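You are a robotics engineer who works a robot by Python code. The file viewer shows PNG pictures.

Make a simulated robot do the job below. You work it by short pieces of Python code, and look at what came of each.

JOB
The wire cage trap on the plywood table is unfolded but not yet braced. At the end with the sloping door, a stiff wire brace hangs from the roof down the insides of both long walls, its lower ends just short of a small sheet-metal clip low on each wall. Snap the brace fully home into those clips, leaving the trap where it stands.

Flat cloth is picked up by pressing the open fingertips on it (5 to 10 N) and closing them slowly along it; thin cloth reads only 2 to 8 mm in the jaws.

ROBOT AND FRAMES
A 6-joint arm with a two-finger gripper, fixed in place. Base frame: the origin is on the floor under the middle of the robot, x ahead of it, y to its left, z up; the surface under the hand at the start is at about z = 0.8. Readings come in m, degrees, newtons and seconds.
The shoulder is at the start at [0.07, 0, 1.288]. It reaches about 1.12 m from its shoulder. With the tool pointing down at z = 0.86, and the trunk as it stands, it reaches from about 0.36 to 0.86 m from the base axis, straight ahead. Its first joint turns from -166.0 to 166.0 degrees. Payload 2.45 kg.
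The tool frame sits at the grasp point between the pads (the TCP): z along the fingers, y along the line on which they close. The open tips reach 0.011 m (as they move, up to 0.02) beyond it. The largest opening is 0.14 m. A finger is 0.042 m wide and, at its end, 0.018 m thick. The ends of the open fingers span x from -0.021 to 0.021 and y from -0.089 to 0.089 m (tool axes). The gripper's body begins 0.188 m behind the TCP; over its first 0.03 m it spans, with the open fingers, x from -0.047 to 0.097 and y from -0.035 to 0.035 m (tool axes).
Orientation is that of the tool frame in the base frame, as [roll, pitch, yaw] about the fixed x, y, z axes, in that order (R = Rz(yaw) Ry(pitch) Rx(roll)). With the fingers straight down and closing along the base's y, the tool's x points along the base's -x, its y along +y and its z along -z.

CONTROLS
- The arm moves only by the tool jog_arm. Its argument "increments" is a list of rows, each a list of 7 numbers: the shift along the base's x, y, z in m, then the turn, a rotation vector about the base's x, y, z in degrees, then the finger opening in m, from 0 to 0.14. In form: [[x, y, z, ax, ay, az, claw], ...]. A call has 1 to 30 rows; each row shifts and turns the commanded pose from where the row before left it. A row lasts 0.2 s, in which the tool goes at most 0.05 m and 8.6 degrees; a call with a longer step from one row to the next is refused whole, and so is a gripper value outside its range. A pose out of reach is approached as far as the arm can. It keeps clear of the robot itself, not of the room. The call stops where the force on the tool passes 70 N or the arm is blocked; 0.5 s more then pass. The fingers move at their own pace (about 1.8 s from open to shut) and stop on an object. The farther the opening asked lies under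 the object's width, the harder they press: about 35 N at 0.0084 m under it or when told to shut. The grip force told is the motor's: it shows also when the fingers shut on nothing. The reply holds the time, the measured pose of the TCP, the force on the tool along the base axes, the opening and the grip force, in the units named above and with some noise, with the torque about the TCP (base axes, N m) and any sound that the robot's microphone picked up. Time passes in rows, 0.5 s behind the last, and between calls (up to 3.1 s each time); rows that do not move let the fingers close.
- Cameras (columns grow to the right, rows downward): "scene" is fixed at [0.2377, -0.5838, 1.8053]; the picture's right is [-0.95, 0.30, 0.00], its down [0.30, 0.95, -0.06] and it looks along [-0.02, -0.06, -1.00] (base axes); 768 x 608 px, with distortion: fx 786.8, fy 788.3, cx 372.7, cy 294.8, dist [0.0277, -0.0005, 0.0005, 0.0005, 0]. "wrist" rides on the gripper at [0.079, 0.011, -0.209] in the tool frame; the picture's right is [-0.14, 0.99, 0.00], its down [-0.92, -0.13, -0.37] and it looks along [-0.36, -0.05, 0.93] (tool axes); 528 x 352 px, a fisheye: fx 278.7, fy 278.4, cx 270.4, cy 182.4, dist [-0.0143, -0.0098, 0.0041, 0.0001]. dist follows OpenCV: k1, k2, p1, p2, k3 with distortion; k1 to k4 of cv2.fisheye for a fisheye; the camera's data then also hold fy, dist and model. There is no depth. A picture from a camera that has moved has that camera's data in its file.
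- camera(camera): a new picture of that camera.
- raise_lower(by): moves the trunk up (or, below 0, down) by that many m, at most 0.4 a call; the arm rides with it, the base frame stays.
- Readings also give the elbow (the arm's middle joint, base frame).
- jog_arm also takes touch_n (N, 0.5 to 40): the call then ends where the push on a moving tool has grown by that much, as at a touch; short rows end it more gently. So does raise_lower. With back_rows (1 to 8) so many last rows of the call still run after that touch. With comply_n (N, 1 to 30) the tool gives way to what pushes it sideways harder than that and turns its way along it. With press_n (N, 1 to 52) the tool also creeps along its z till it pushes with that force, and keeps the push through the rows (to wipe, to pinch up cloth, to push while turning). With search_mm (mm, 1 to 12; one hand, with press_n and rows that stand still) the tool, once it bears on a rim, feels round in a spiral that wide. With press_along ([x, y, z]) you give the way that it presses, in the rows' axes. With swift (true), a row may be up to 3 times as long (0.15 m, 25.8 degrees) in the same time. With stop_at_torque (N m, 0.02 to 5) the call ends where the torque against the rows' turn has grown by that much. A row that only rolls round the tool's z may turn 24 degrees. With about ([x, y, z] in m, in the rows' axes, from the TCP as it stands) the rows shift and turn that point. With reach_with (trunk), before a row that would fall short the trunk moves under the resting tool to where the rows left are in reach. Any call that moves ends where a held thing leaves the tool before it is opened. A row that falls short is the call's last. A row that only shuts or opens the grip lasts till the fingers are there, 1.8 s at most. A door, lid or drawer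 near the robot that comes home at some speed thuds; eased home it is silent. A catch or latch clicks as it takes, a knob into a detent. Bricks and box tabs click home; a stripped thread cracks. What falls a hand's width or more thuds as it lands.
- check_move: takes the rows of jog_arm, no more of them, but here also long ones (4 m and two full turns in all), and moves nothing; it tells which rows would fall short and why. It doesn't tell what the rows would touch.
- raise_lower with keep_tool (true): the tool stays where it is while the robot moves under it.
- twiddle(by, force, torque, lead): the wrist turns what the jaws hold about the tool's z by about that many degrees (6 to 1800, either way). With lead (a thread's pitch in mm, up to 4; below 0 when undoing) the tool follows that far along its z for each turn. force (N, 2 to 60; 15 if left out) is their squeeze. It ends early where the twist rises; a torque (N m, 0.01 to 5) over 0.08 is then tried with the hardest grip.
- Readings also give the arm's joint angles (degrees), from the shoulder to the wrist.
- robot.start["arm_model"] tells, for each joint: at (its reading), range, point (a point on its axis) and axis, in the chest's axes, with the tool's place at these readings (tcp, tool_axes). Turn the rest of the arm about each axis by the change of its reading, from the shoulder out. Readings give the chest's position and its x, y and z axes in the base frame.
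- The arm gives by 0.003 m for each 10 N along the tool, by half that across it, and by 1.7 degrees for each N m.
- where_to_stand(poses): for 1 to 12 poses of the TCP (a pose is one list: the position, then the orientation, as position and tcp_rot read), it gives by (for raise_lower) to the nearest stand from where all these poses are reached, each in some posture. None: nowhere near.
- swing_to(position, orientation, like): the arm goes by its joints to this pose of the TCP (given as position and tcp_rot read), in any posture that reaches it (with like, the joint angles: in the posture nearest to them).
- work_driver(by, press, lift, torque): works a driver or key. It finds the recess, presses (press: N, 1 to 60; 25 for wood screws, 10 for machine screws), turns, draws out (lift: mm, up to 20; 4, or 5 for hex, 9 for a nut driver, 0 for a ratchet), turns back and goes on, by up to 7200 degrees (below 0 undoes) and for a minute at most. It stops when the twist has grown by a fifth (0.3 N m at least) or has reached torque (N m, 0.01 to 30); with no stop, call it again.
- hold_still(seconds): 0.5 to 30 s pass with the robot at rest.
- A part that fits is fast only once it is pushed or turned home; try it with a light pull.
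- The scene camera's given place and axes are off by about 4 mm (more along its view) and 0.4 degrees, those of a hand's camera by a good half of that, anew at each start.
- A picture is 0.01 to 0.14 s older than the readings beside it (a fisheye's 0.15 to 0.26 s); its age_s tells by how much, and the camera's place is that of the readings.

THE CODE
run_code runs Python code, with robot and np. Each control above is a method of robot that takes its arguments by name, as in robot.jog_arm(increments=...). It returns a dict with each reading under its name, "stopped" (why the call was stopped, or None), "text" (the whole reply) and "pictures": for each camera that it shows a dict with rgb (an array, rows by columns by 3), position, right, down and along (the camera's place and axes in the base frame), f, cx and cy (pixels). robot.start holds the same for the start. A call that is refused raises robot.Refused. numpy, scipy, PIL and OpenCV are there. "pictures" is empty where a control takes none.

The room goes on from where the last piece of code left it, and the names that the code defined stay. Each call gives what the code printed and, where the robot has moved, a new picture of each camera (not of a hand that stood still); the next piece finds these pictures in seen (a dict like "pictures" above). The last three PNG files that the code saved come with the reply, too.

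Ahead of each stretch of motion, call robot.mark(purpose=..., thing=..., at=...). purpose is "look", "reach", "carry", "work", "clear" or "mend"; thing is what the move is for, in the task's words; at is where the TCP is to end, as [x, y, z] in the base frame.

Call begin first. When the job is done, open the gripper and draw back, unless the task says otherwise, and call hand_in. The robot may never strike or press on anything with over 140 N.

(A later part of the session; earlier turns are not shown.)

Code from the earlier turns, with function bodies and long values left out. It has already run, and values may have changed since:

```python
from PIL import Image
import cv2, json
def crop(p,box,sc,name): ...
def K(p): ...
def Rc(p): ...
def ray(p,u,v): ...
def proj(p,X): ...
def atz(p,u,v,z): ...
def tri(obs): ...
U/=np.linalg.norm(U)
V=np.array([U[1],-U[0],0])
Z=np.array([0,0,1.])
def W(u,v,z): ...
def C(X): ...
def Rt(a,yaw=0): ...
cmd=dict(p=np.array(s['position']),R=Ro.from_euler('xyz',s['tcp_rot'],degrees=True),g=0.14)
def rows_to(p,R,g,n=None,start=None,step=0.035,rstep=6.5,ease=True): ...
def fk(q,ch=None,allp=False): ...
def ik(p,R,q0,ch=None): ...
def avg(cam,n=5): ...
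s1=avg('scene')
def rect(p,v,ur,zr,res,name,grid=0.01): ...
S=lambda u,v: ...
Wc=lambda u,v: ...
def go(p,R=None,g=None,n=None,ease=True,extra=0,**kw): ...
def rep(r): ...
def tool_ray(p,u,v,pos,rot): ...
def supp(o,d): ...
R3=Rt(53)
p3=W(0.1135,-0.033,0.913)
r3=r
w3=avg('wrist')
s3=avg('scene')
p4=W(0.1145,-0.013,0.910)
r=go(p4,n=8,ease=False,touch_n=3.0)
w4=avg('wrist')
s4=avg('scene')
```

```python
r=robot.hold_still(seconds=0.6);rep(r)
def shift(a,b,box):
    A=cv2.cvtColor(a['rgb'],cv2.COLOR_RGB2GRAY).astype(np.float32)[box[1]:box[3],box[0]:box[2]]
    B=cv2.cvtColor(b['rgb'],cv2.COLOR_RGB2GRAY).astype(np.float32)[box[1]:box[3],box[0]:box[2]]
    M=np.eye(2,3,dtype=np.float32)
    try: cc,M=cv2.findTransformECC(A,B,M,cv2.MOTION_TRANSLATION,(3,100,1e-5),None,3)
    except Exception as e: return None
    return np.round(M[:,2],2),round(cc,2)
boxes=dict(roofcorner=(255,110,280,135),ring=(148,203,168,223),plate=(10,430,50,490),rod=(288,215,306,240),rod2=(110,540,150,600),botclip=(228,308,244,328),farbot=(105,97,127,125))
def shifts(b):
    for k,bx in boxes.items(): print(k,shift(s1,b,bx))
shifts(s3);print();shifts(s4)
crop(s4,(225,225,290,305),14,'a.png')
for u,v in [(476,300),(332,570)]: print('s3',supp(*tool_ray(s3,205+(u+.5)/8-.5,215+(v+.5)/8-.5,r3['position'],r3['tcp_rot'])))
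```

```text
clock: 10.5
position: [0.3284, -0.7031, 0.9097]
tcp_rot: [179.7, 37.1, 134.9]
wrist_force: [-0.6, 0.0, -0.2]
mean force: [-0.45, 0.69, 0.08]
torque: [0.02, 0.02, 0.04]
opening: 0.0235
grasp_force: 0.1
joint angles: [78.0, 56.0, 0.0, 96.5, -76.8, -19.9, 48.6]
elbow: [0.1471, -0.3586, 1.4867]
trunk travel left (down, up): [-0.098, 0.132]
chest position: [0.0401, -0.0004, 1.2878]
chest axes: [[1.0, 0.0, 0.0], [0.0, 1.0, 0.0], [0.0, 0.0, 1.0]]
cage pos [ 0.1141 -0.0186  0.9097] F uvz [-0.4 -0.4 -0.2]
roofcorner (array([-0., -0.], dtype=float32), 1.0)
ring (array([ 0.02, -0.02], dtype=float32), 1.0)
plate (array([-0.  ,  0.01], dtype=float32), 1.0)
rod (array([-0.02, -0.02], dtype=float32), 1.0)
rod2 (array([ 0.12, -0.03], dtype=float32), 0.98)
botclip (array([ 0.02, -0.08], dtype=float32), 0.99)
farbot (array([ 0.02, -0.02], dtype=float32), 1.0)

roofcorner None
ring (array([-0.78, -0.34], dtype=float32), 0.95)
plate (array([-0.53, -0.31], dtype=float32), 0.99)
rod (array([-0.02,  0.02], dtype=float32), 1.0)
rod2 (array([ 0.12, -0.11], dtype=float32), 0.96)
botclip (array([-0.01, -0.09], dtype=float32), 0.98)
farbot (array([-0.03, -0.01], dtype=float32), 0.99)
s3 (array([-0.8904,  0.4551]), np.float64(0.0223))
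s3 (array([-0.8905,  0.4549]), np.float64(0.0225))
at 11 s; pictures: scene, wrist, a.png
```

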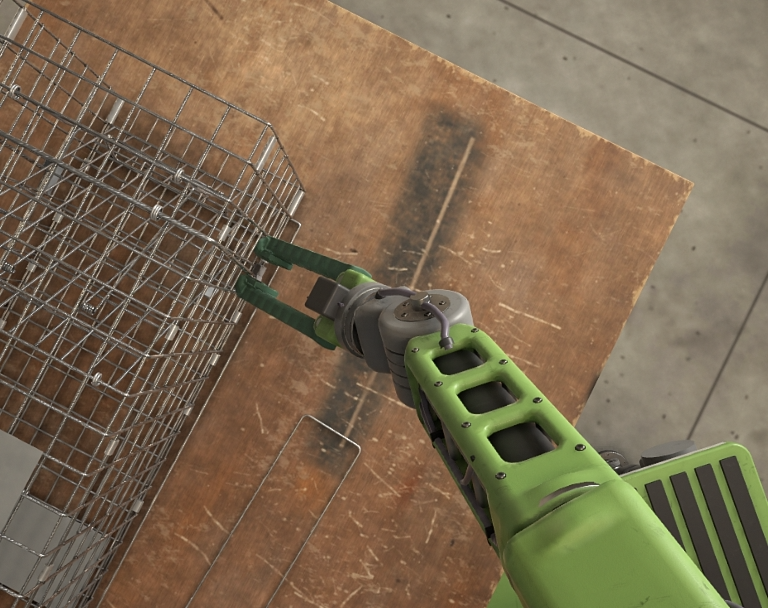

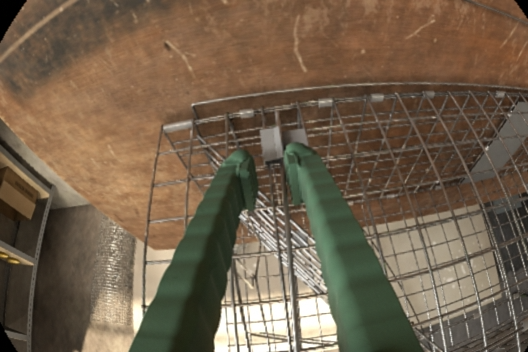

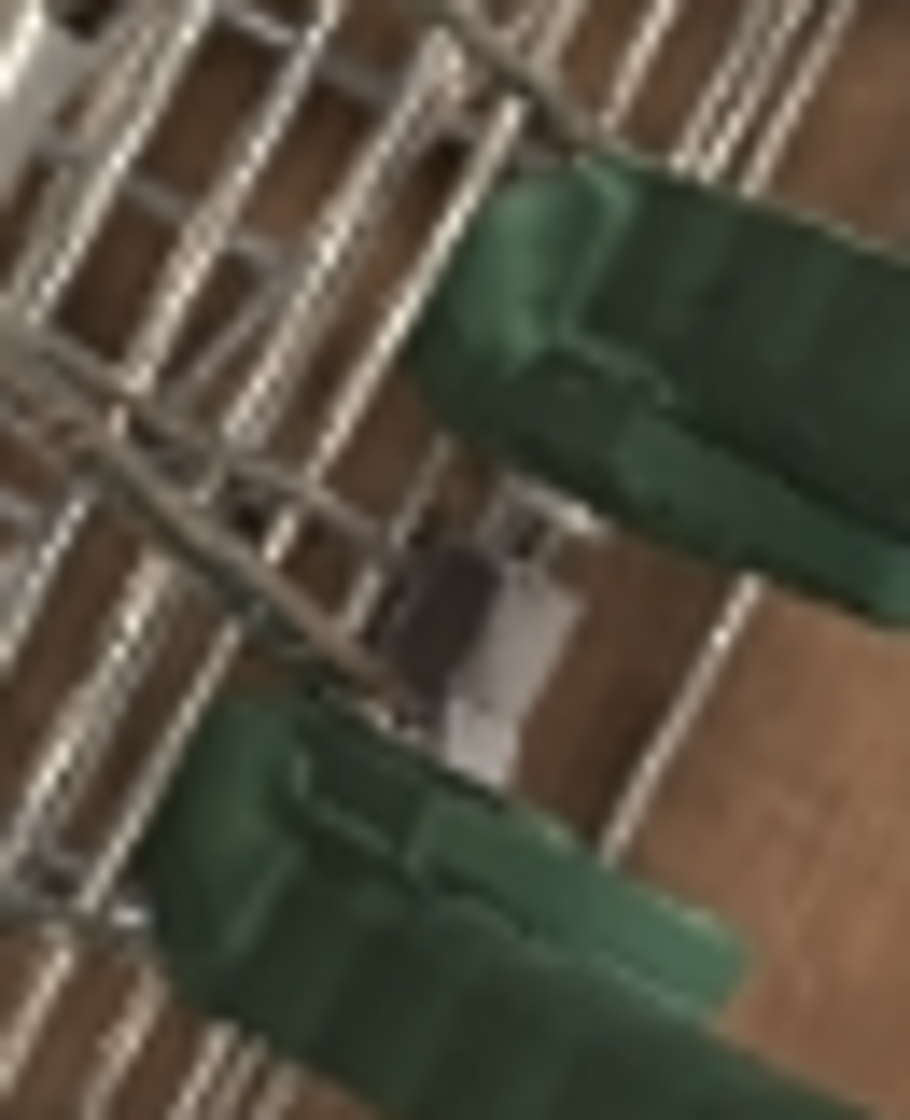

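```python
p5=W(0.1165,-0.013,0.909)
robot.mark(purpose='reach',thing='wire brace and the wall wire beside it',at=list(map(float,p5)))
def row(du=0,dv=0,dz=0,g=None): return [float(x) for x in list(du*U+dv*V+dz*Z)+[0,0,0,cmd['g'] if g is None else g]]
cmd['g']=0.015
rows=[row(du=0.0007)]*3+[row(dv=0.001,dz=-0.0002)]*6
r=robot.jog_arm(increments=rows,touch_n=4.0);rep(r);r5=r
w5=avg('wrist');s5=avg('scene')
rect(w5,-0.001,(0.05,0.19),(0.81,0.96),0.00013,'a.png')
crop(s5,(225,225,290,305),14,'b.png');shifts(s5)
```

```text
clock: 13.1
position: [0.3328, -0.7049, 0.9098]
tcp_rot: [179.9, 37.1, 135.1]
wrist_force: [-0.1, -0.3, -0.2]
torque: [0.0, 0.01, 0.01]
opening: 0.0144
grasp_force: 0.1
joint angles: [77.5, 56.2, 0.0, 95.8, -77.3, -19.6, 49.6]
elbow: [0.1489, -0.3593, 1.4851]
joints allow a turn about the tool's z of: [120.0, -220.0]
trunk travel left (down, up): [-0.098, 0.132]
chest position: [0.0402, -0.0004, 1.2878]
chest axes: [[1.0, 0.0, -0.0001], [0.0, 1.0, 0.0], [0.0001, 0.0, 1.0]]
cage pos [ 0.1159 -0.0142  0.9098] F uvz [-0.3  0.1 -0.2]
roofcorner None
ring (array([-0.81, -0.3 ], dtype=float32), 0.96)
plate (array([-0.53, -0.32], dtype=float32), 0.99)
rod (array([-0.03,  0.05], dtype=float32), 0.99)
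rod2 (array([ 0.1 , -0.14], dtype=float32), 0.96)
botclip (array([-0.08,  0.05], dtype=float32), 0.98)
farbot (array([-0.02, -0.02], dtype=float32), 0.99)
at 13 s; pictures: scene, wrist, a.png, b.png
```

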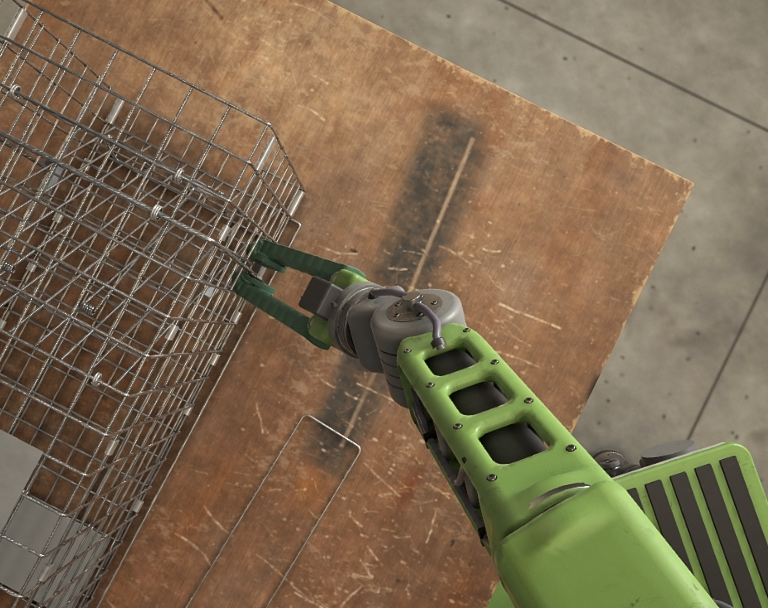

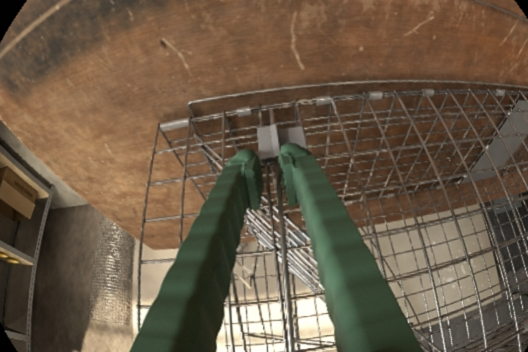

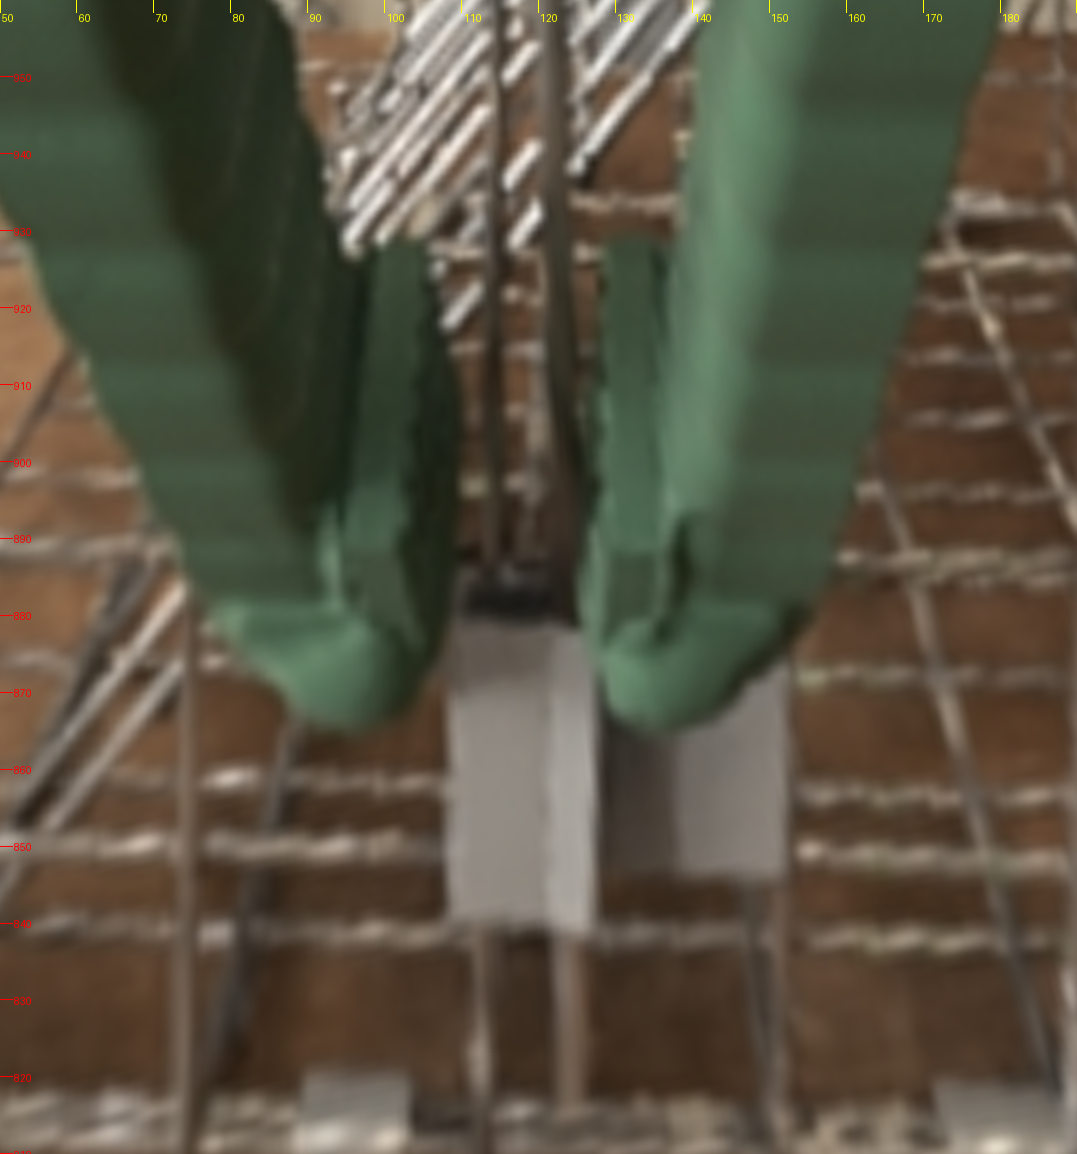

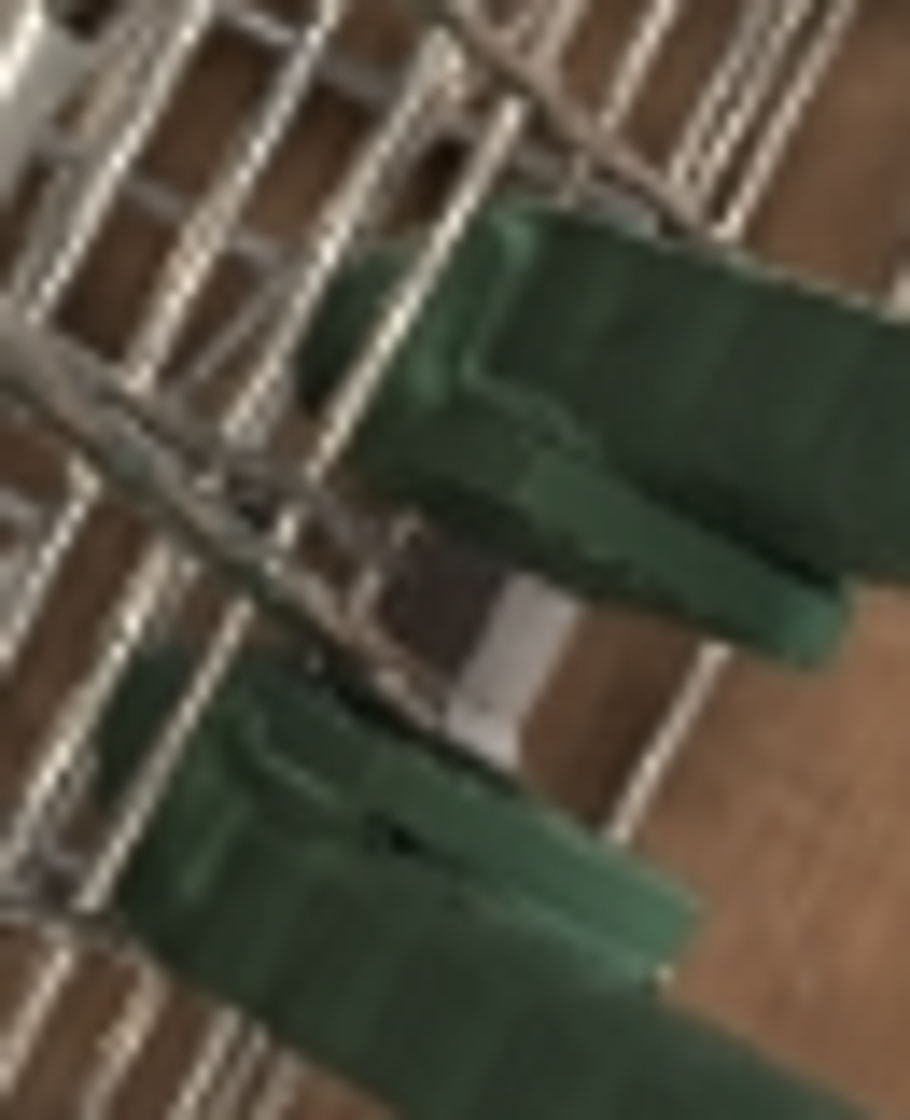

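```python
robot.mark(purpose='work',thing='wire brace into the clips',at=list(map(float,W(0.113,-0.013,0.909))))
cmd['g']=0.0
rows=[row(du=-0.0015,dv=0.0005)]*2+[row()]*5
r=robot.jog_arm(increments=rows);rep(r);r6=r
w6=avg('wrist');s6=avg('scene')
rect(w6,-0.001,(0.05,0.19),(0.80,0.96),0.00013,'a.png')
crop(s6,(225,225,290,305),14,'b.png');shifts(s6)
crop(s6,(0,110,130,240),9,'c.png')
```

```text
clock: 14.5
position: [0.3307, -0.7077, 0.9099]
tcp_rot: [179.9, 37.1, 135.1]
wrist_force: [-1.4, -1.6, -0.4]
mean force: [-1.18, -1.53, -0.08]
torque: [-0.02, 0.0, -0.05]
opening: 0.0047
grasp_force: 33.1
joint angles: [77.7, 56.4, 0.0, 95.4, -78.1, -19.6, 50.3]
elbow: [0.1487, -0.3578, 1.4848]
joints allow a turn about the tool's z of: [120.0, -220.0]
trunk travel left (down, up): [-0.098, 0.132]
chest position: [0.04, -0.0005, 1.2878]
chest axes: [[1.0, 0.0, 0.0001], [0.0, 1.0, 0.0001], [-0.0001, -0.0001, 1.0]]
cage pos [ 0.1124 -0.0137  0.9099] F uvz [-2.1  0.1 -0.4]
roofcorner (array([ 0.01, -0.31], dtype=float32), 0.76)
ring (array([-0.42, -0.16], dtype=float32), 0.95)
plate (array([-0.31, -0.19], dtype=float32), 0.98)
rod (array([-0.01,  0.  ], dtype=float32), 1.0)
rod2 (array([ 0.11, -0.08], dtype=float32), 0.97)
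botclip (array([-0.06,  0.17], dtype=float32), 0.98)
farbot (array([-0.06, -0.05], dtype=float32), 0.99)
at 15 s; pictures: scene, wrist, a.png, b.png, c.png
```

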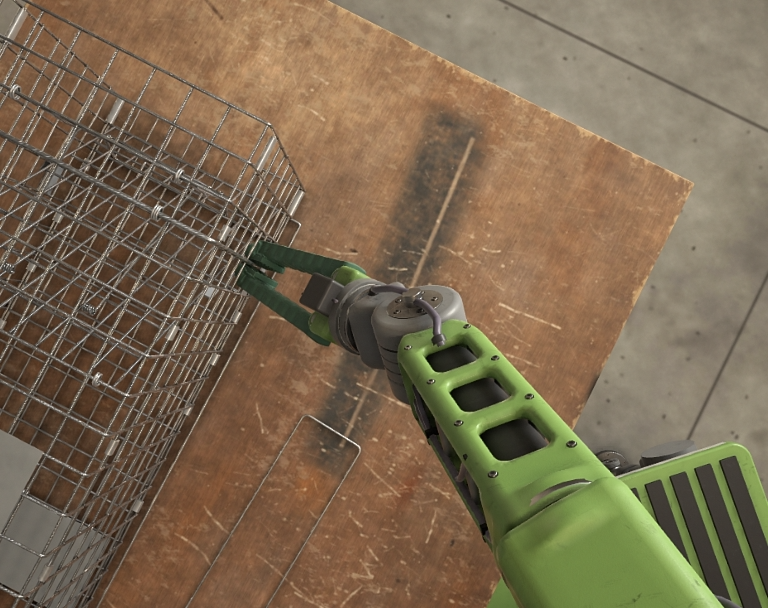

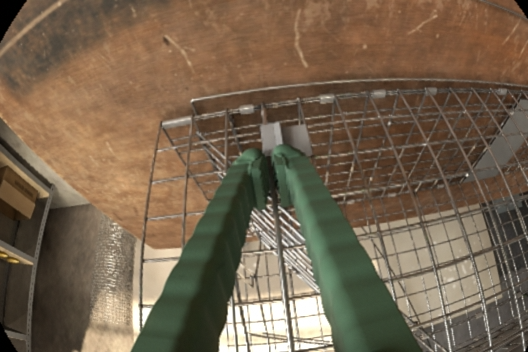

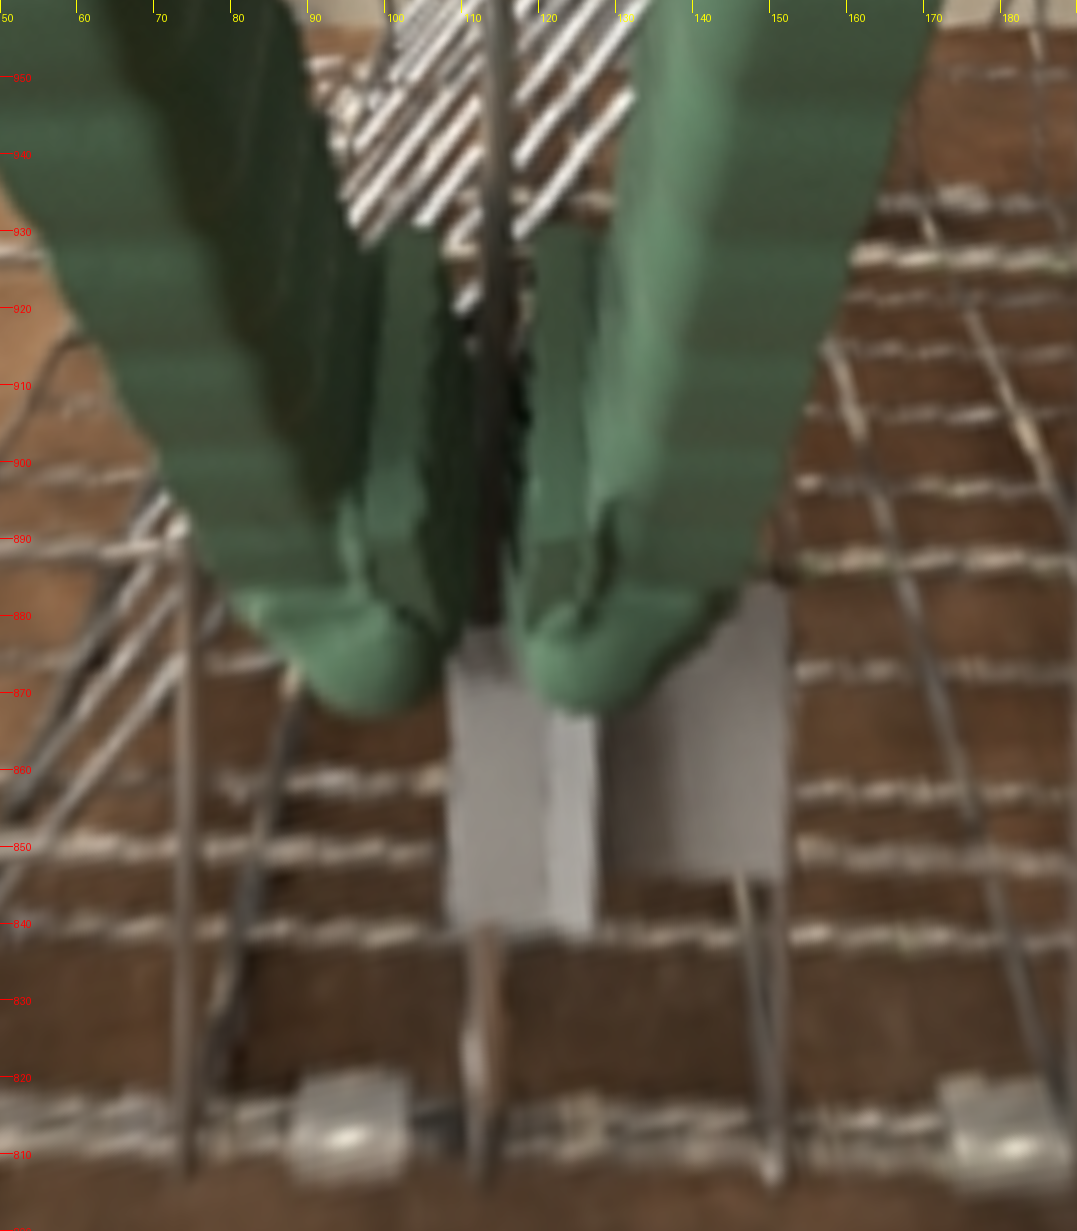

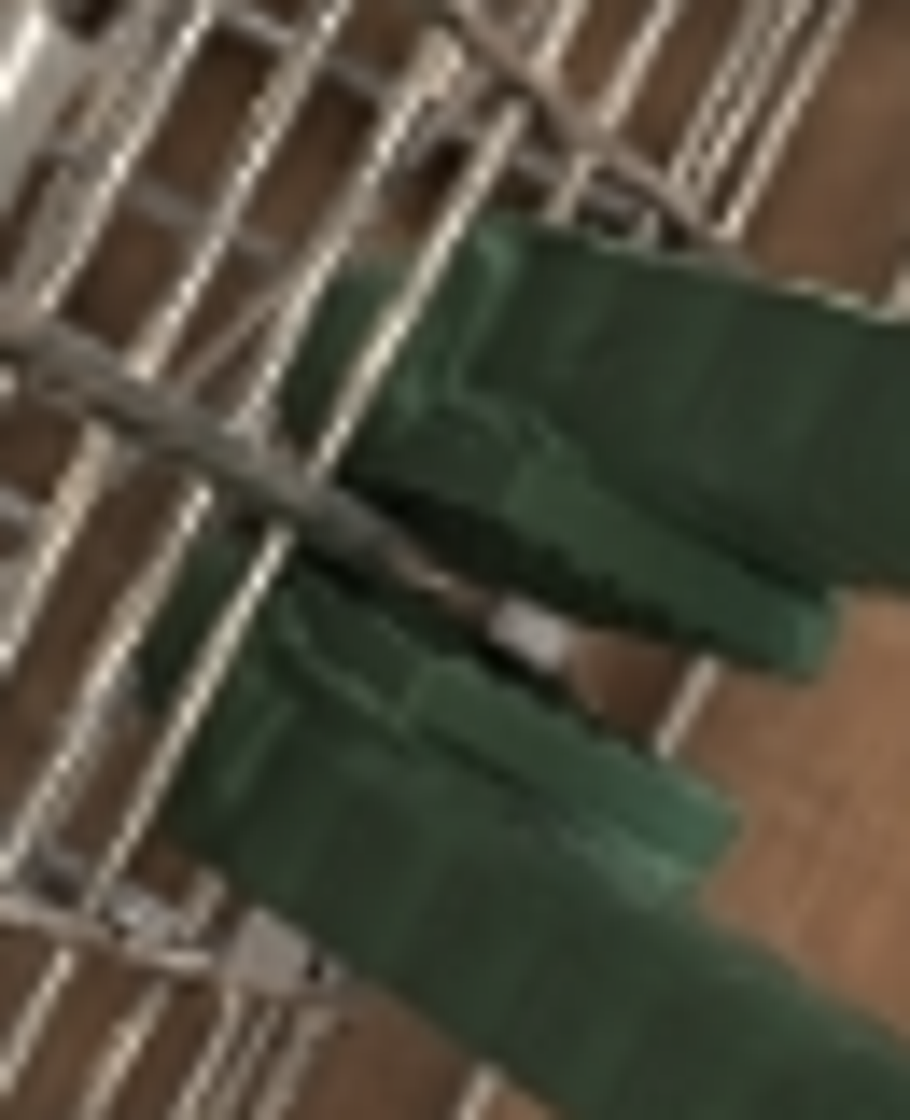

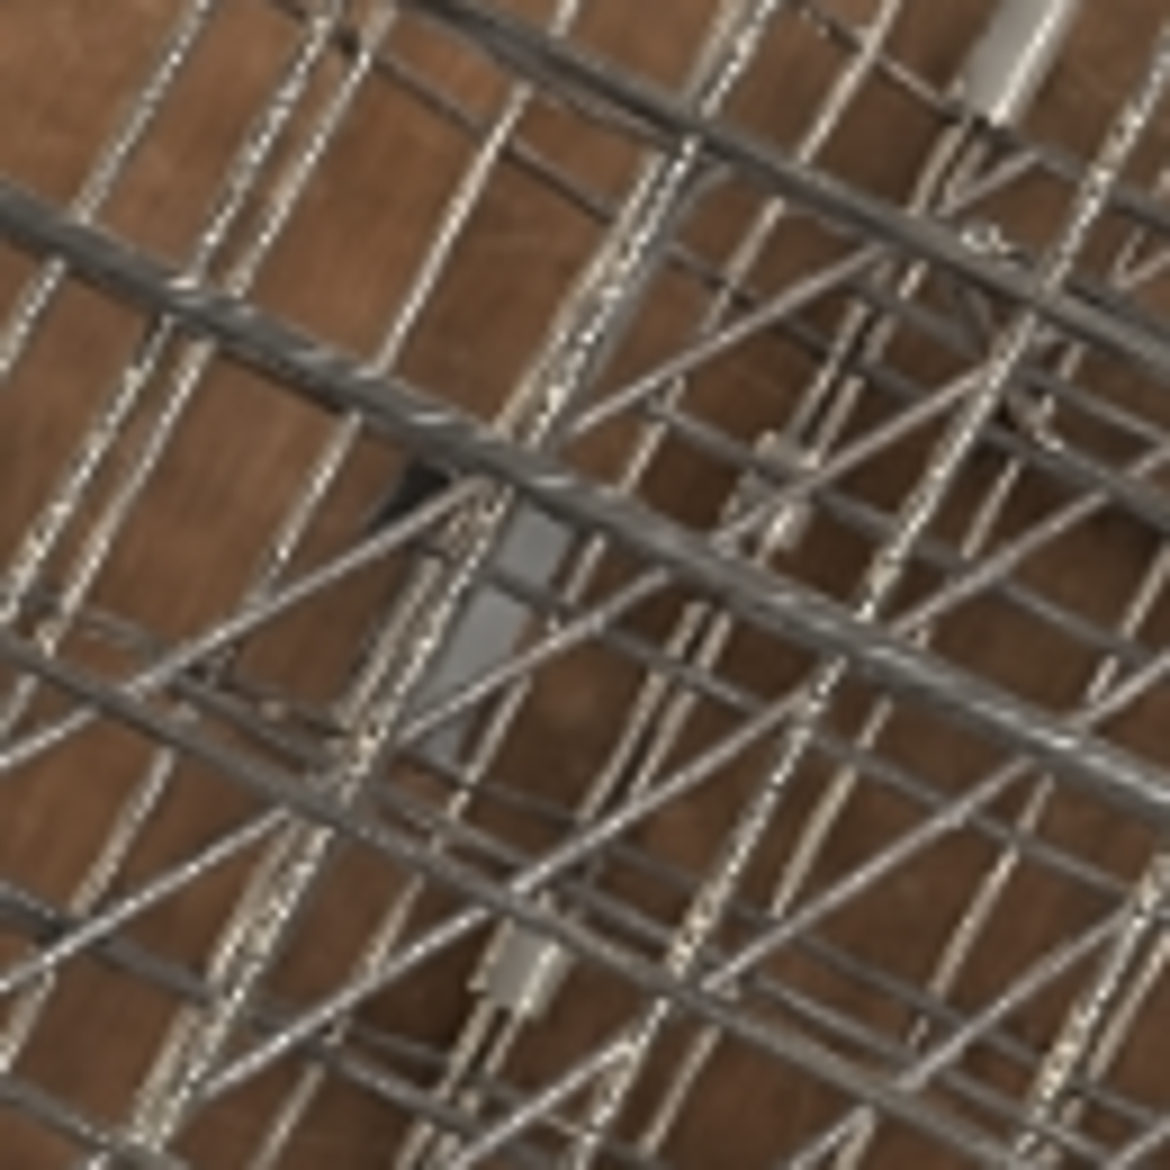

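```python
robot.mark(purpose='work',thing='wire brace fully home in the clips',at=list(map(float,W(0.1105,-0.0137,0.9099))))
r=robot.jog_arm(increments=[row(du=-0.0005)]*5+[row()]*3,touch_n=7.0);rep(r);r7=r
w7=avg('wrist');s7=avg('scene')
a=rect(w6,-0.004,(0.09,0.16),(0.80,0.89),0.00011,None);b=rect(w7,-0.004,(0.09,0.16),(0.80,0.89),0.00011,None)
Image.fromarray(np.hstack([np.array(a),np.array(b)])).save('a.png');shifts(s7)
```

```text
clock: 16.3
position: [0.3313, -0.7079, 0.9112]
tcp_rot: [179.8, 37.0, 135.1]
wrist_force: [1.8, 1.7, 0.2]
mean force: [1.68, 2.16, 0.12]
torque: [-0.01, 0.02, 0.02]
opening: 0.0047
grasp_force: 33.1
joint angles: [77.8, 56.4, 0.0, 95.3, -78.7, -19.7, 50.7]
elbow: [0.1474, -0.3613, 1.4857]
joints allow a turn about the tool's z of: [120.0, -220.0]
trunk travel left (down, up): [-0.098, 0.132]
chest position: [0.0402, -0.0002, 1.2878]
chest axes: [[1.0, 0.0, -0.0001], [0.0, 1.0, -0.0001], [0.0001, 0.0001, 1.0]]
cage pos [ 0.1127 -0.0131  0.9112] F uvz [2.5 0.1 0.2]
roofcorner (array([-0.02,  0.09], dtype=float32), 0.96)
ring (array([-0.05, -0.02], dtype=float32), 0.99)
plate (array([0.07, 0.04], dtype=float32), 1.0)
rod (array([-0.03,  0.03], dtype=float32), 1.0)
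rod2 (array([ 0.09, -0.04], dtype=float32), 0.98)
botclip (array([-0.08,  0.13], dtype=float32), 0.99)
farbot (array([ 0.02, -0.01], dtype=float32), 1.0)
at 16 s; pictures: scene, wrist, a.png
```

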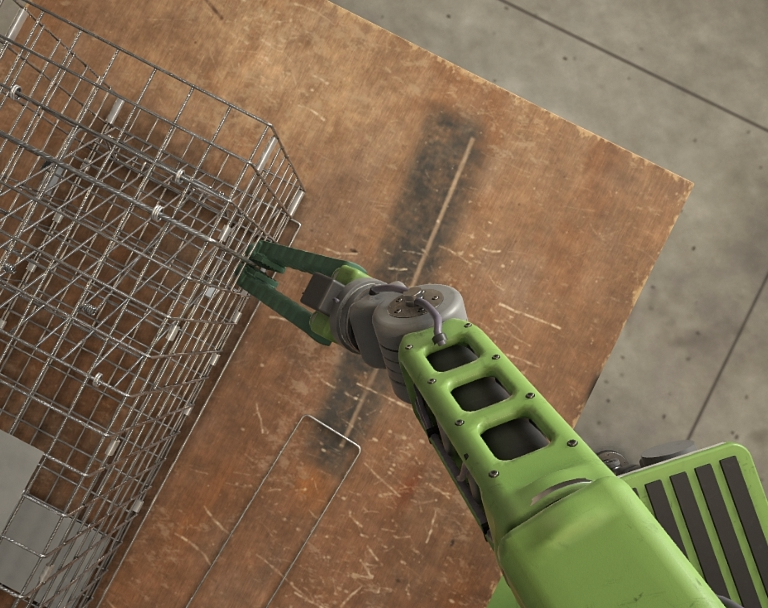

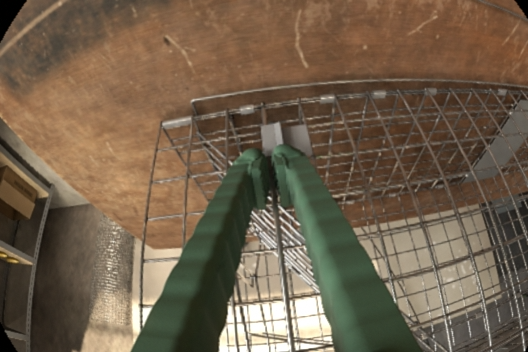

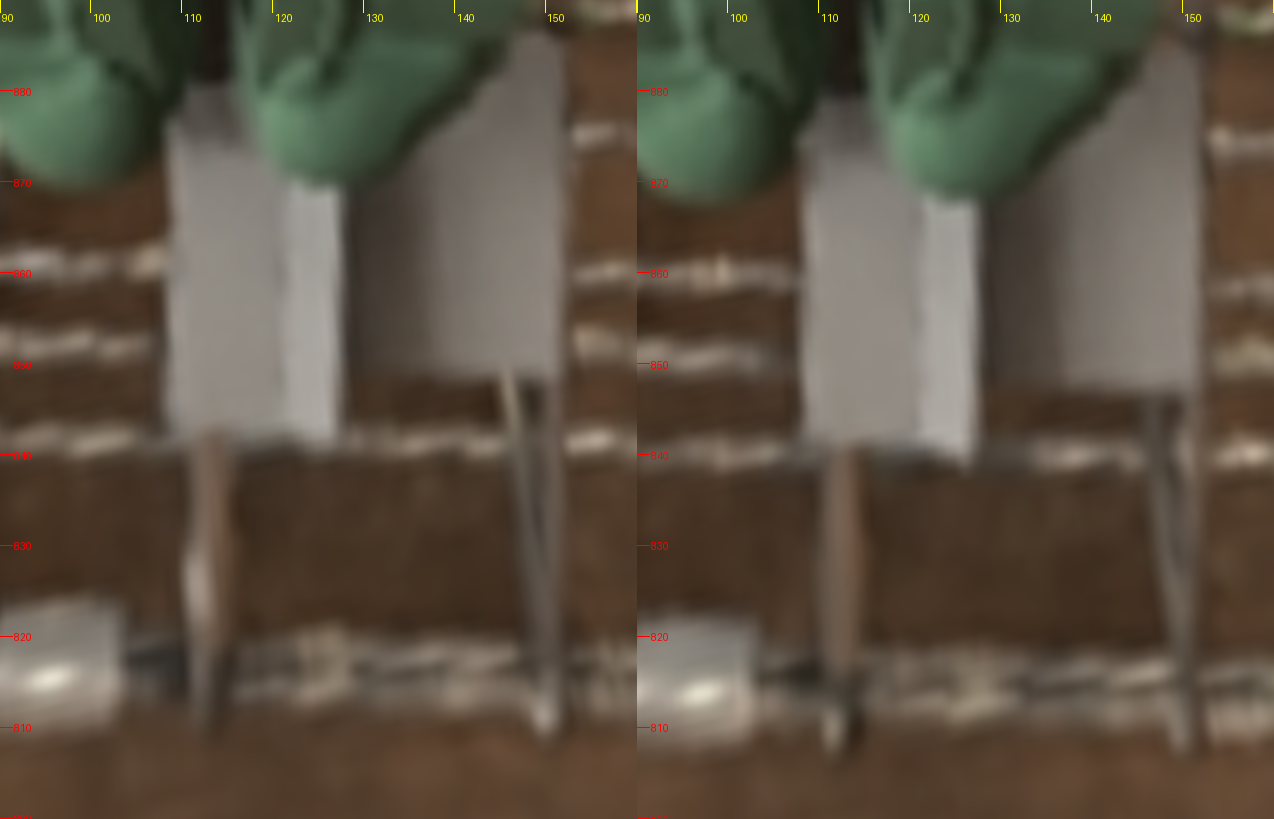

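```python
r=robot.jog_arm(increments=[row(du=-0.0005)]*3+[row()]*3,touch_n=6.0);rep(r);r8=r
w8=avg('wrist');s8=avg('scene')
a=rect(w7,-0.004,(0.09,0.16),(0.80,0.89),0.00011,None);b=rect(w8,-0.004,(0.09,0.16),(0.80,0.89),0.00011,None)
Image.fromarray(np.hstack([np.array(a),np.array(b)])).save('a.png');shifts(s8)
```

```text
clock: 17.7
position: [0.3309, -0.7076, 0.9112]
tcp_rot: [179.7, 37.1, 135.1]
wrist_force: [6.3, 4.5, 0.7]
mean force: [5.14, 5.12, 0.72]
torque: [-0.01, -0.04, 0.05]
opening: 0.0047
grasp_force: 32.7
joint angles: [78.0, 56.5, 0.0, 95.3, -79.3, -20.0, 51.0]
elbow: [0.1468, -0.3601, 1.4852]
joints allow a turn about the tool's z of: [120.0, -220.0]
trunk travel left (down, up): [-0.098, 0.132]
chest position: [0.0405, 0.0, 1.2878]
chest axes: [[1.0, 0.0, -0.0003], [0.0, 1.0, -0.0003], [0.0003, 0.0003, 1.0]]
cage pos [ 0.1127 -0.0136  0.9112] F uvz [7.6 1.3 0.7]
roofcorner (array([0.39, 0.41], dtype=float32), 0.84)
ring (array([0.31, 0.34], dtype=float32), 0.95)
plate (array([0.49, 0.29], dtype=float32), 0.98)
rod (array([-0.01,  0.01], dtype=float32), 1.0)
rod2 (array([ 0.13, -0.09], dtype=float32), 0.96)
botclip (array([ 0.05, -0.17], dtype=float32), 0.96)
farbot (array([-0.01,  0.04], dtype=float32), 1.0)
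at 18 s; pictures: scene, wrist, a.png
```

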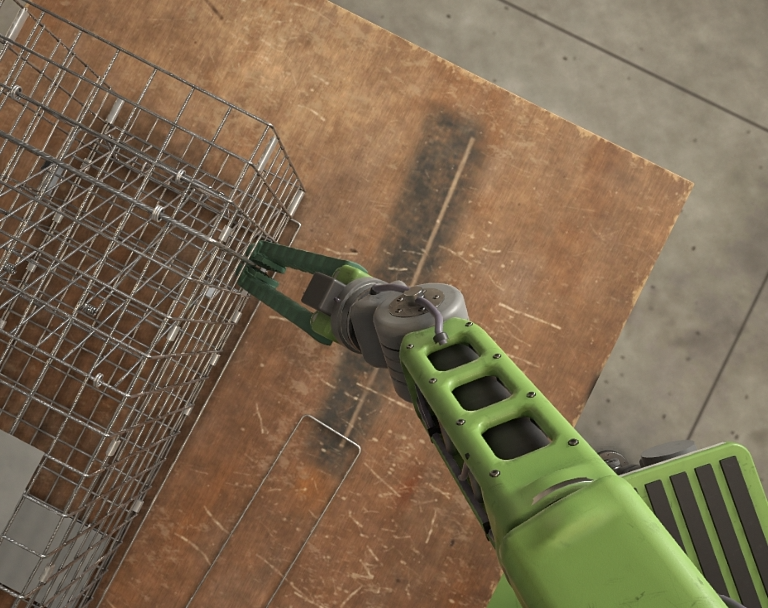

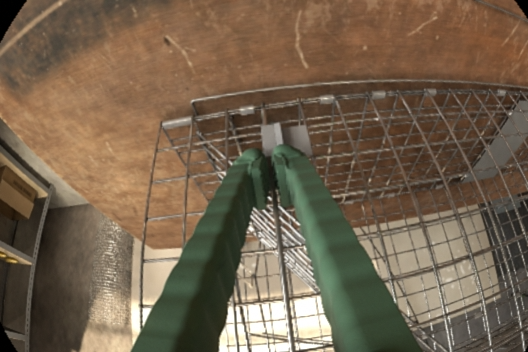

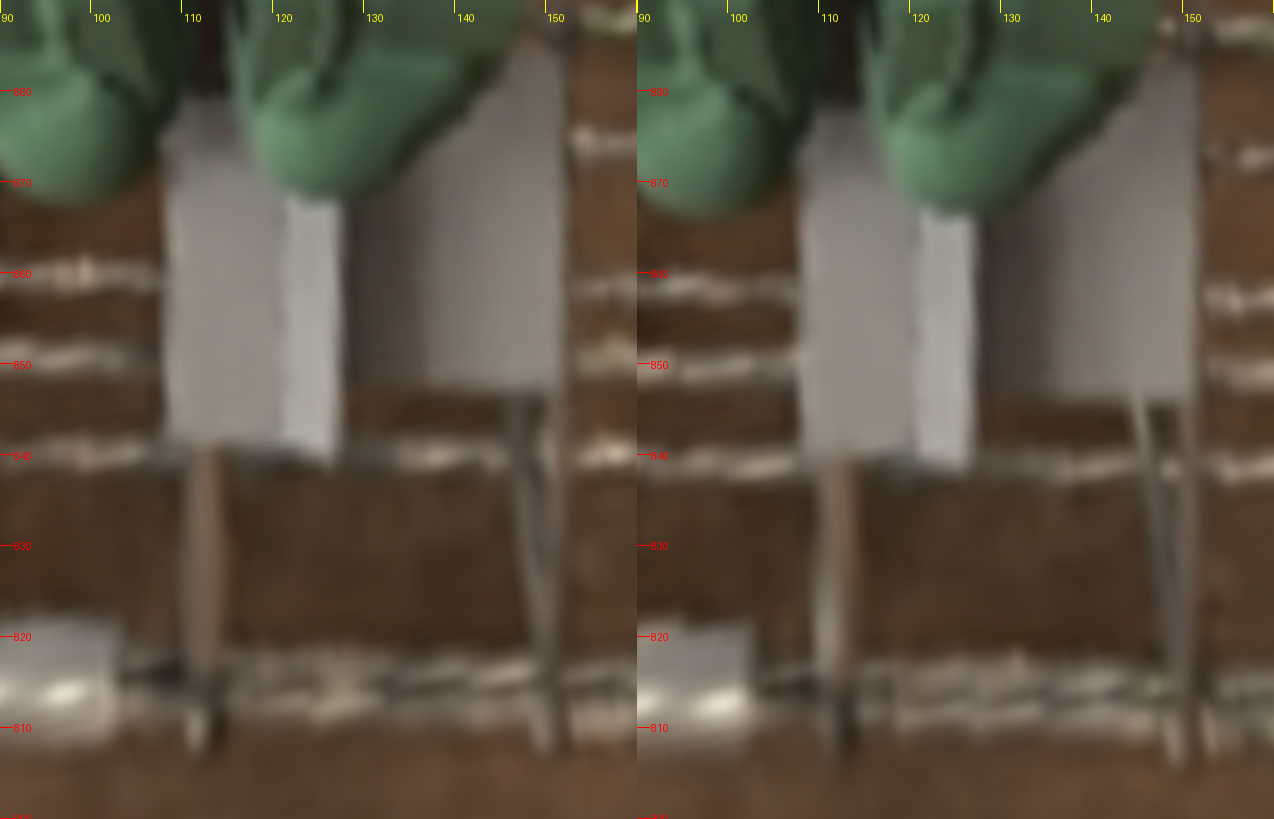

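```python
pe=W(0.113,-0.115,0.96)
robot.mark(purpose='clear',thing='wire brace and trap',at=list(map(float,pe)))
cmd['g']=0.015
rows=[row(du=0.001),row(du=0.001),row(du=0.0005),row(dv=-0.003),row(dv=-0.008,dz=0.001),row(dv=-0.014,dz=0.004),row(dv=-0.02,dz=0.011),row(dv=-0.024,dz=0.014,g=0.04),row(dv=-0.02,dz=0.012,g=0.06),row(dv=-0.012,dz=0.007,g=0.07)]
r=robot.jog_arm(increments=rows);rep(r);r9=r
w9=avg('wrist',8);s9=avg('scene',8)
rect(w9,-0.003,(0.05,0.19),(0.79,0.95),0.00014,'a.png');shifts(s9)
def pair(box,sc,name):
    ims=[np.array(Image.fromarray(p['rgb']).crop(box).resize(((box[2]-box[0])*sc,(box[3]-box[1])*sc),Image.BICUBIC)) for p in (s1,s9)]
    Image.fromarray(np.hstack(ims)).save(name)
pair((210,225,285,310),10,'b.png');pair((0,130,75,215),10,'c.png')
```

```text
clock: 21.0
position: [0.2582, -0.6363, 0.9587]
tcp_rot: [-179.9, 36.8, 135.0]
wrist_force: [-0.6, -0.1, 0.7]
torque: [-0.03, -0.03, -0.02]
opening: 0.065
grasp_force: 0.0
joint angles: [84.0, 44.8, 0.0, 113.1, -70.8, -23.4, 36.3]
elbow: [0.1058, -0.3199, 1.5522]
joints allow a turn about the tool's z of: [130.0, -210.0]
trunk travel left (down, up): [-0.098, 0.132]
chest position: [0.0402, -0.0006, 1.2878]
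chest axes: [[1.0, 0.0, -0.0001], [0.0, 1.0, 0.0002], [0.0001, -0.0002, 1.0]]
cage pos [ 0.1118 -0.1155  0.9587] F uvz [-0.5 -0.4  0.7]
roofcorner None
ring (array([0.08, 0.12], dtype=float32), 0.98)
plate (array([0.16, 0.12], dtype=float32), 0.99)
rod (array([-0.01,  0.02], dtype=float32), 1.0)
rod2 (array([ 0.09, -0.03], dtype=float32), 0.98)
botclip (array([-0.07,  0.01], dtype=float32), 1.0)
farbot (array([-0.  , -0.03], dtype=float32), 1.0)
at 21 s; pictures: scene, wrist, a.png, b.png, c.png
```

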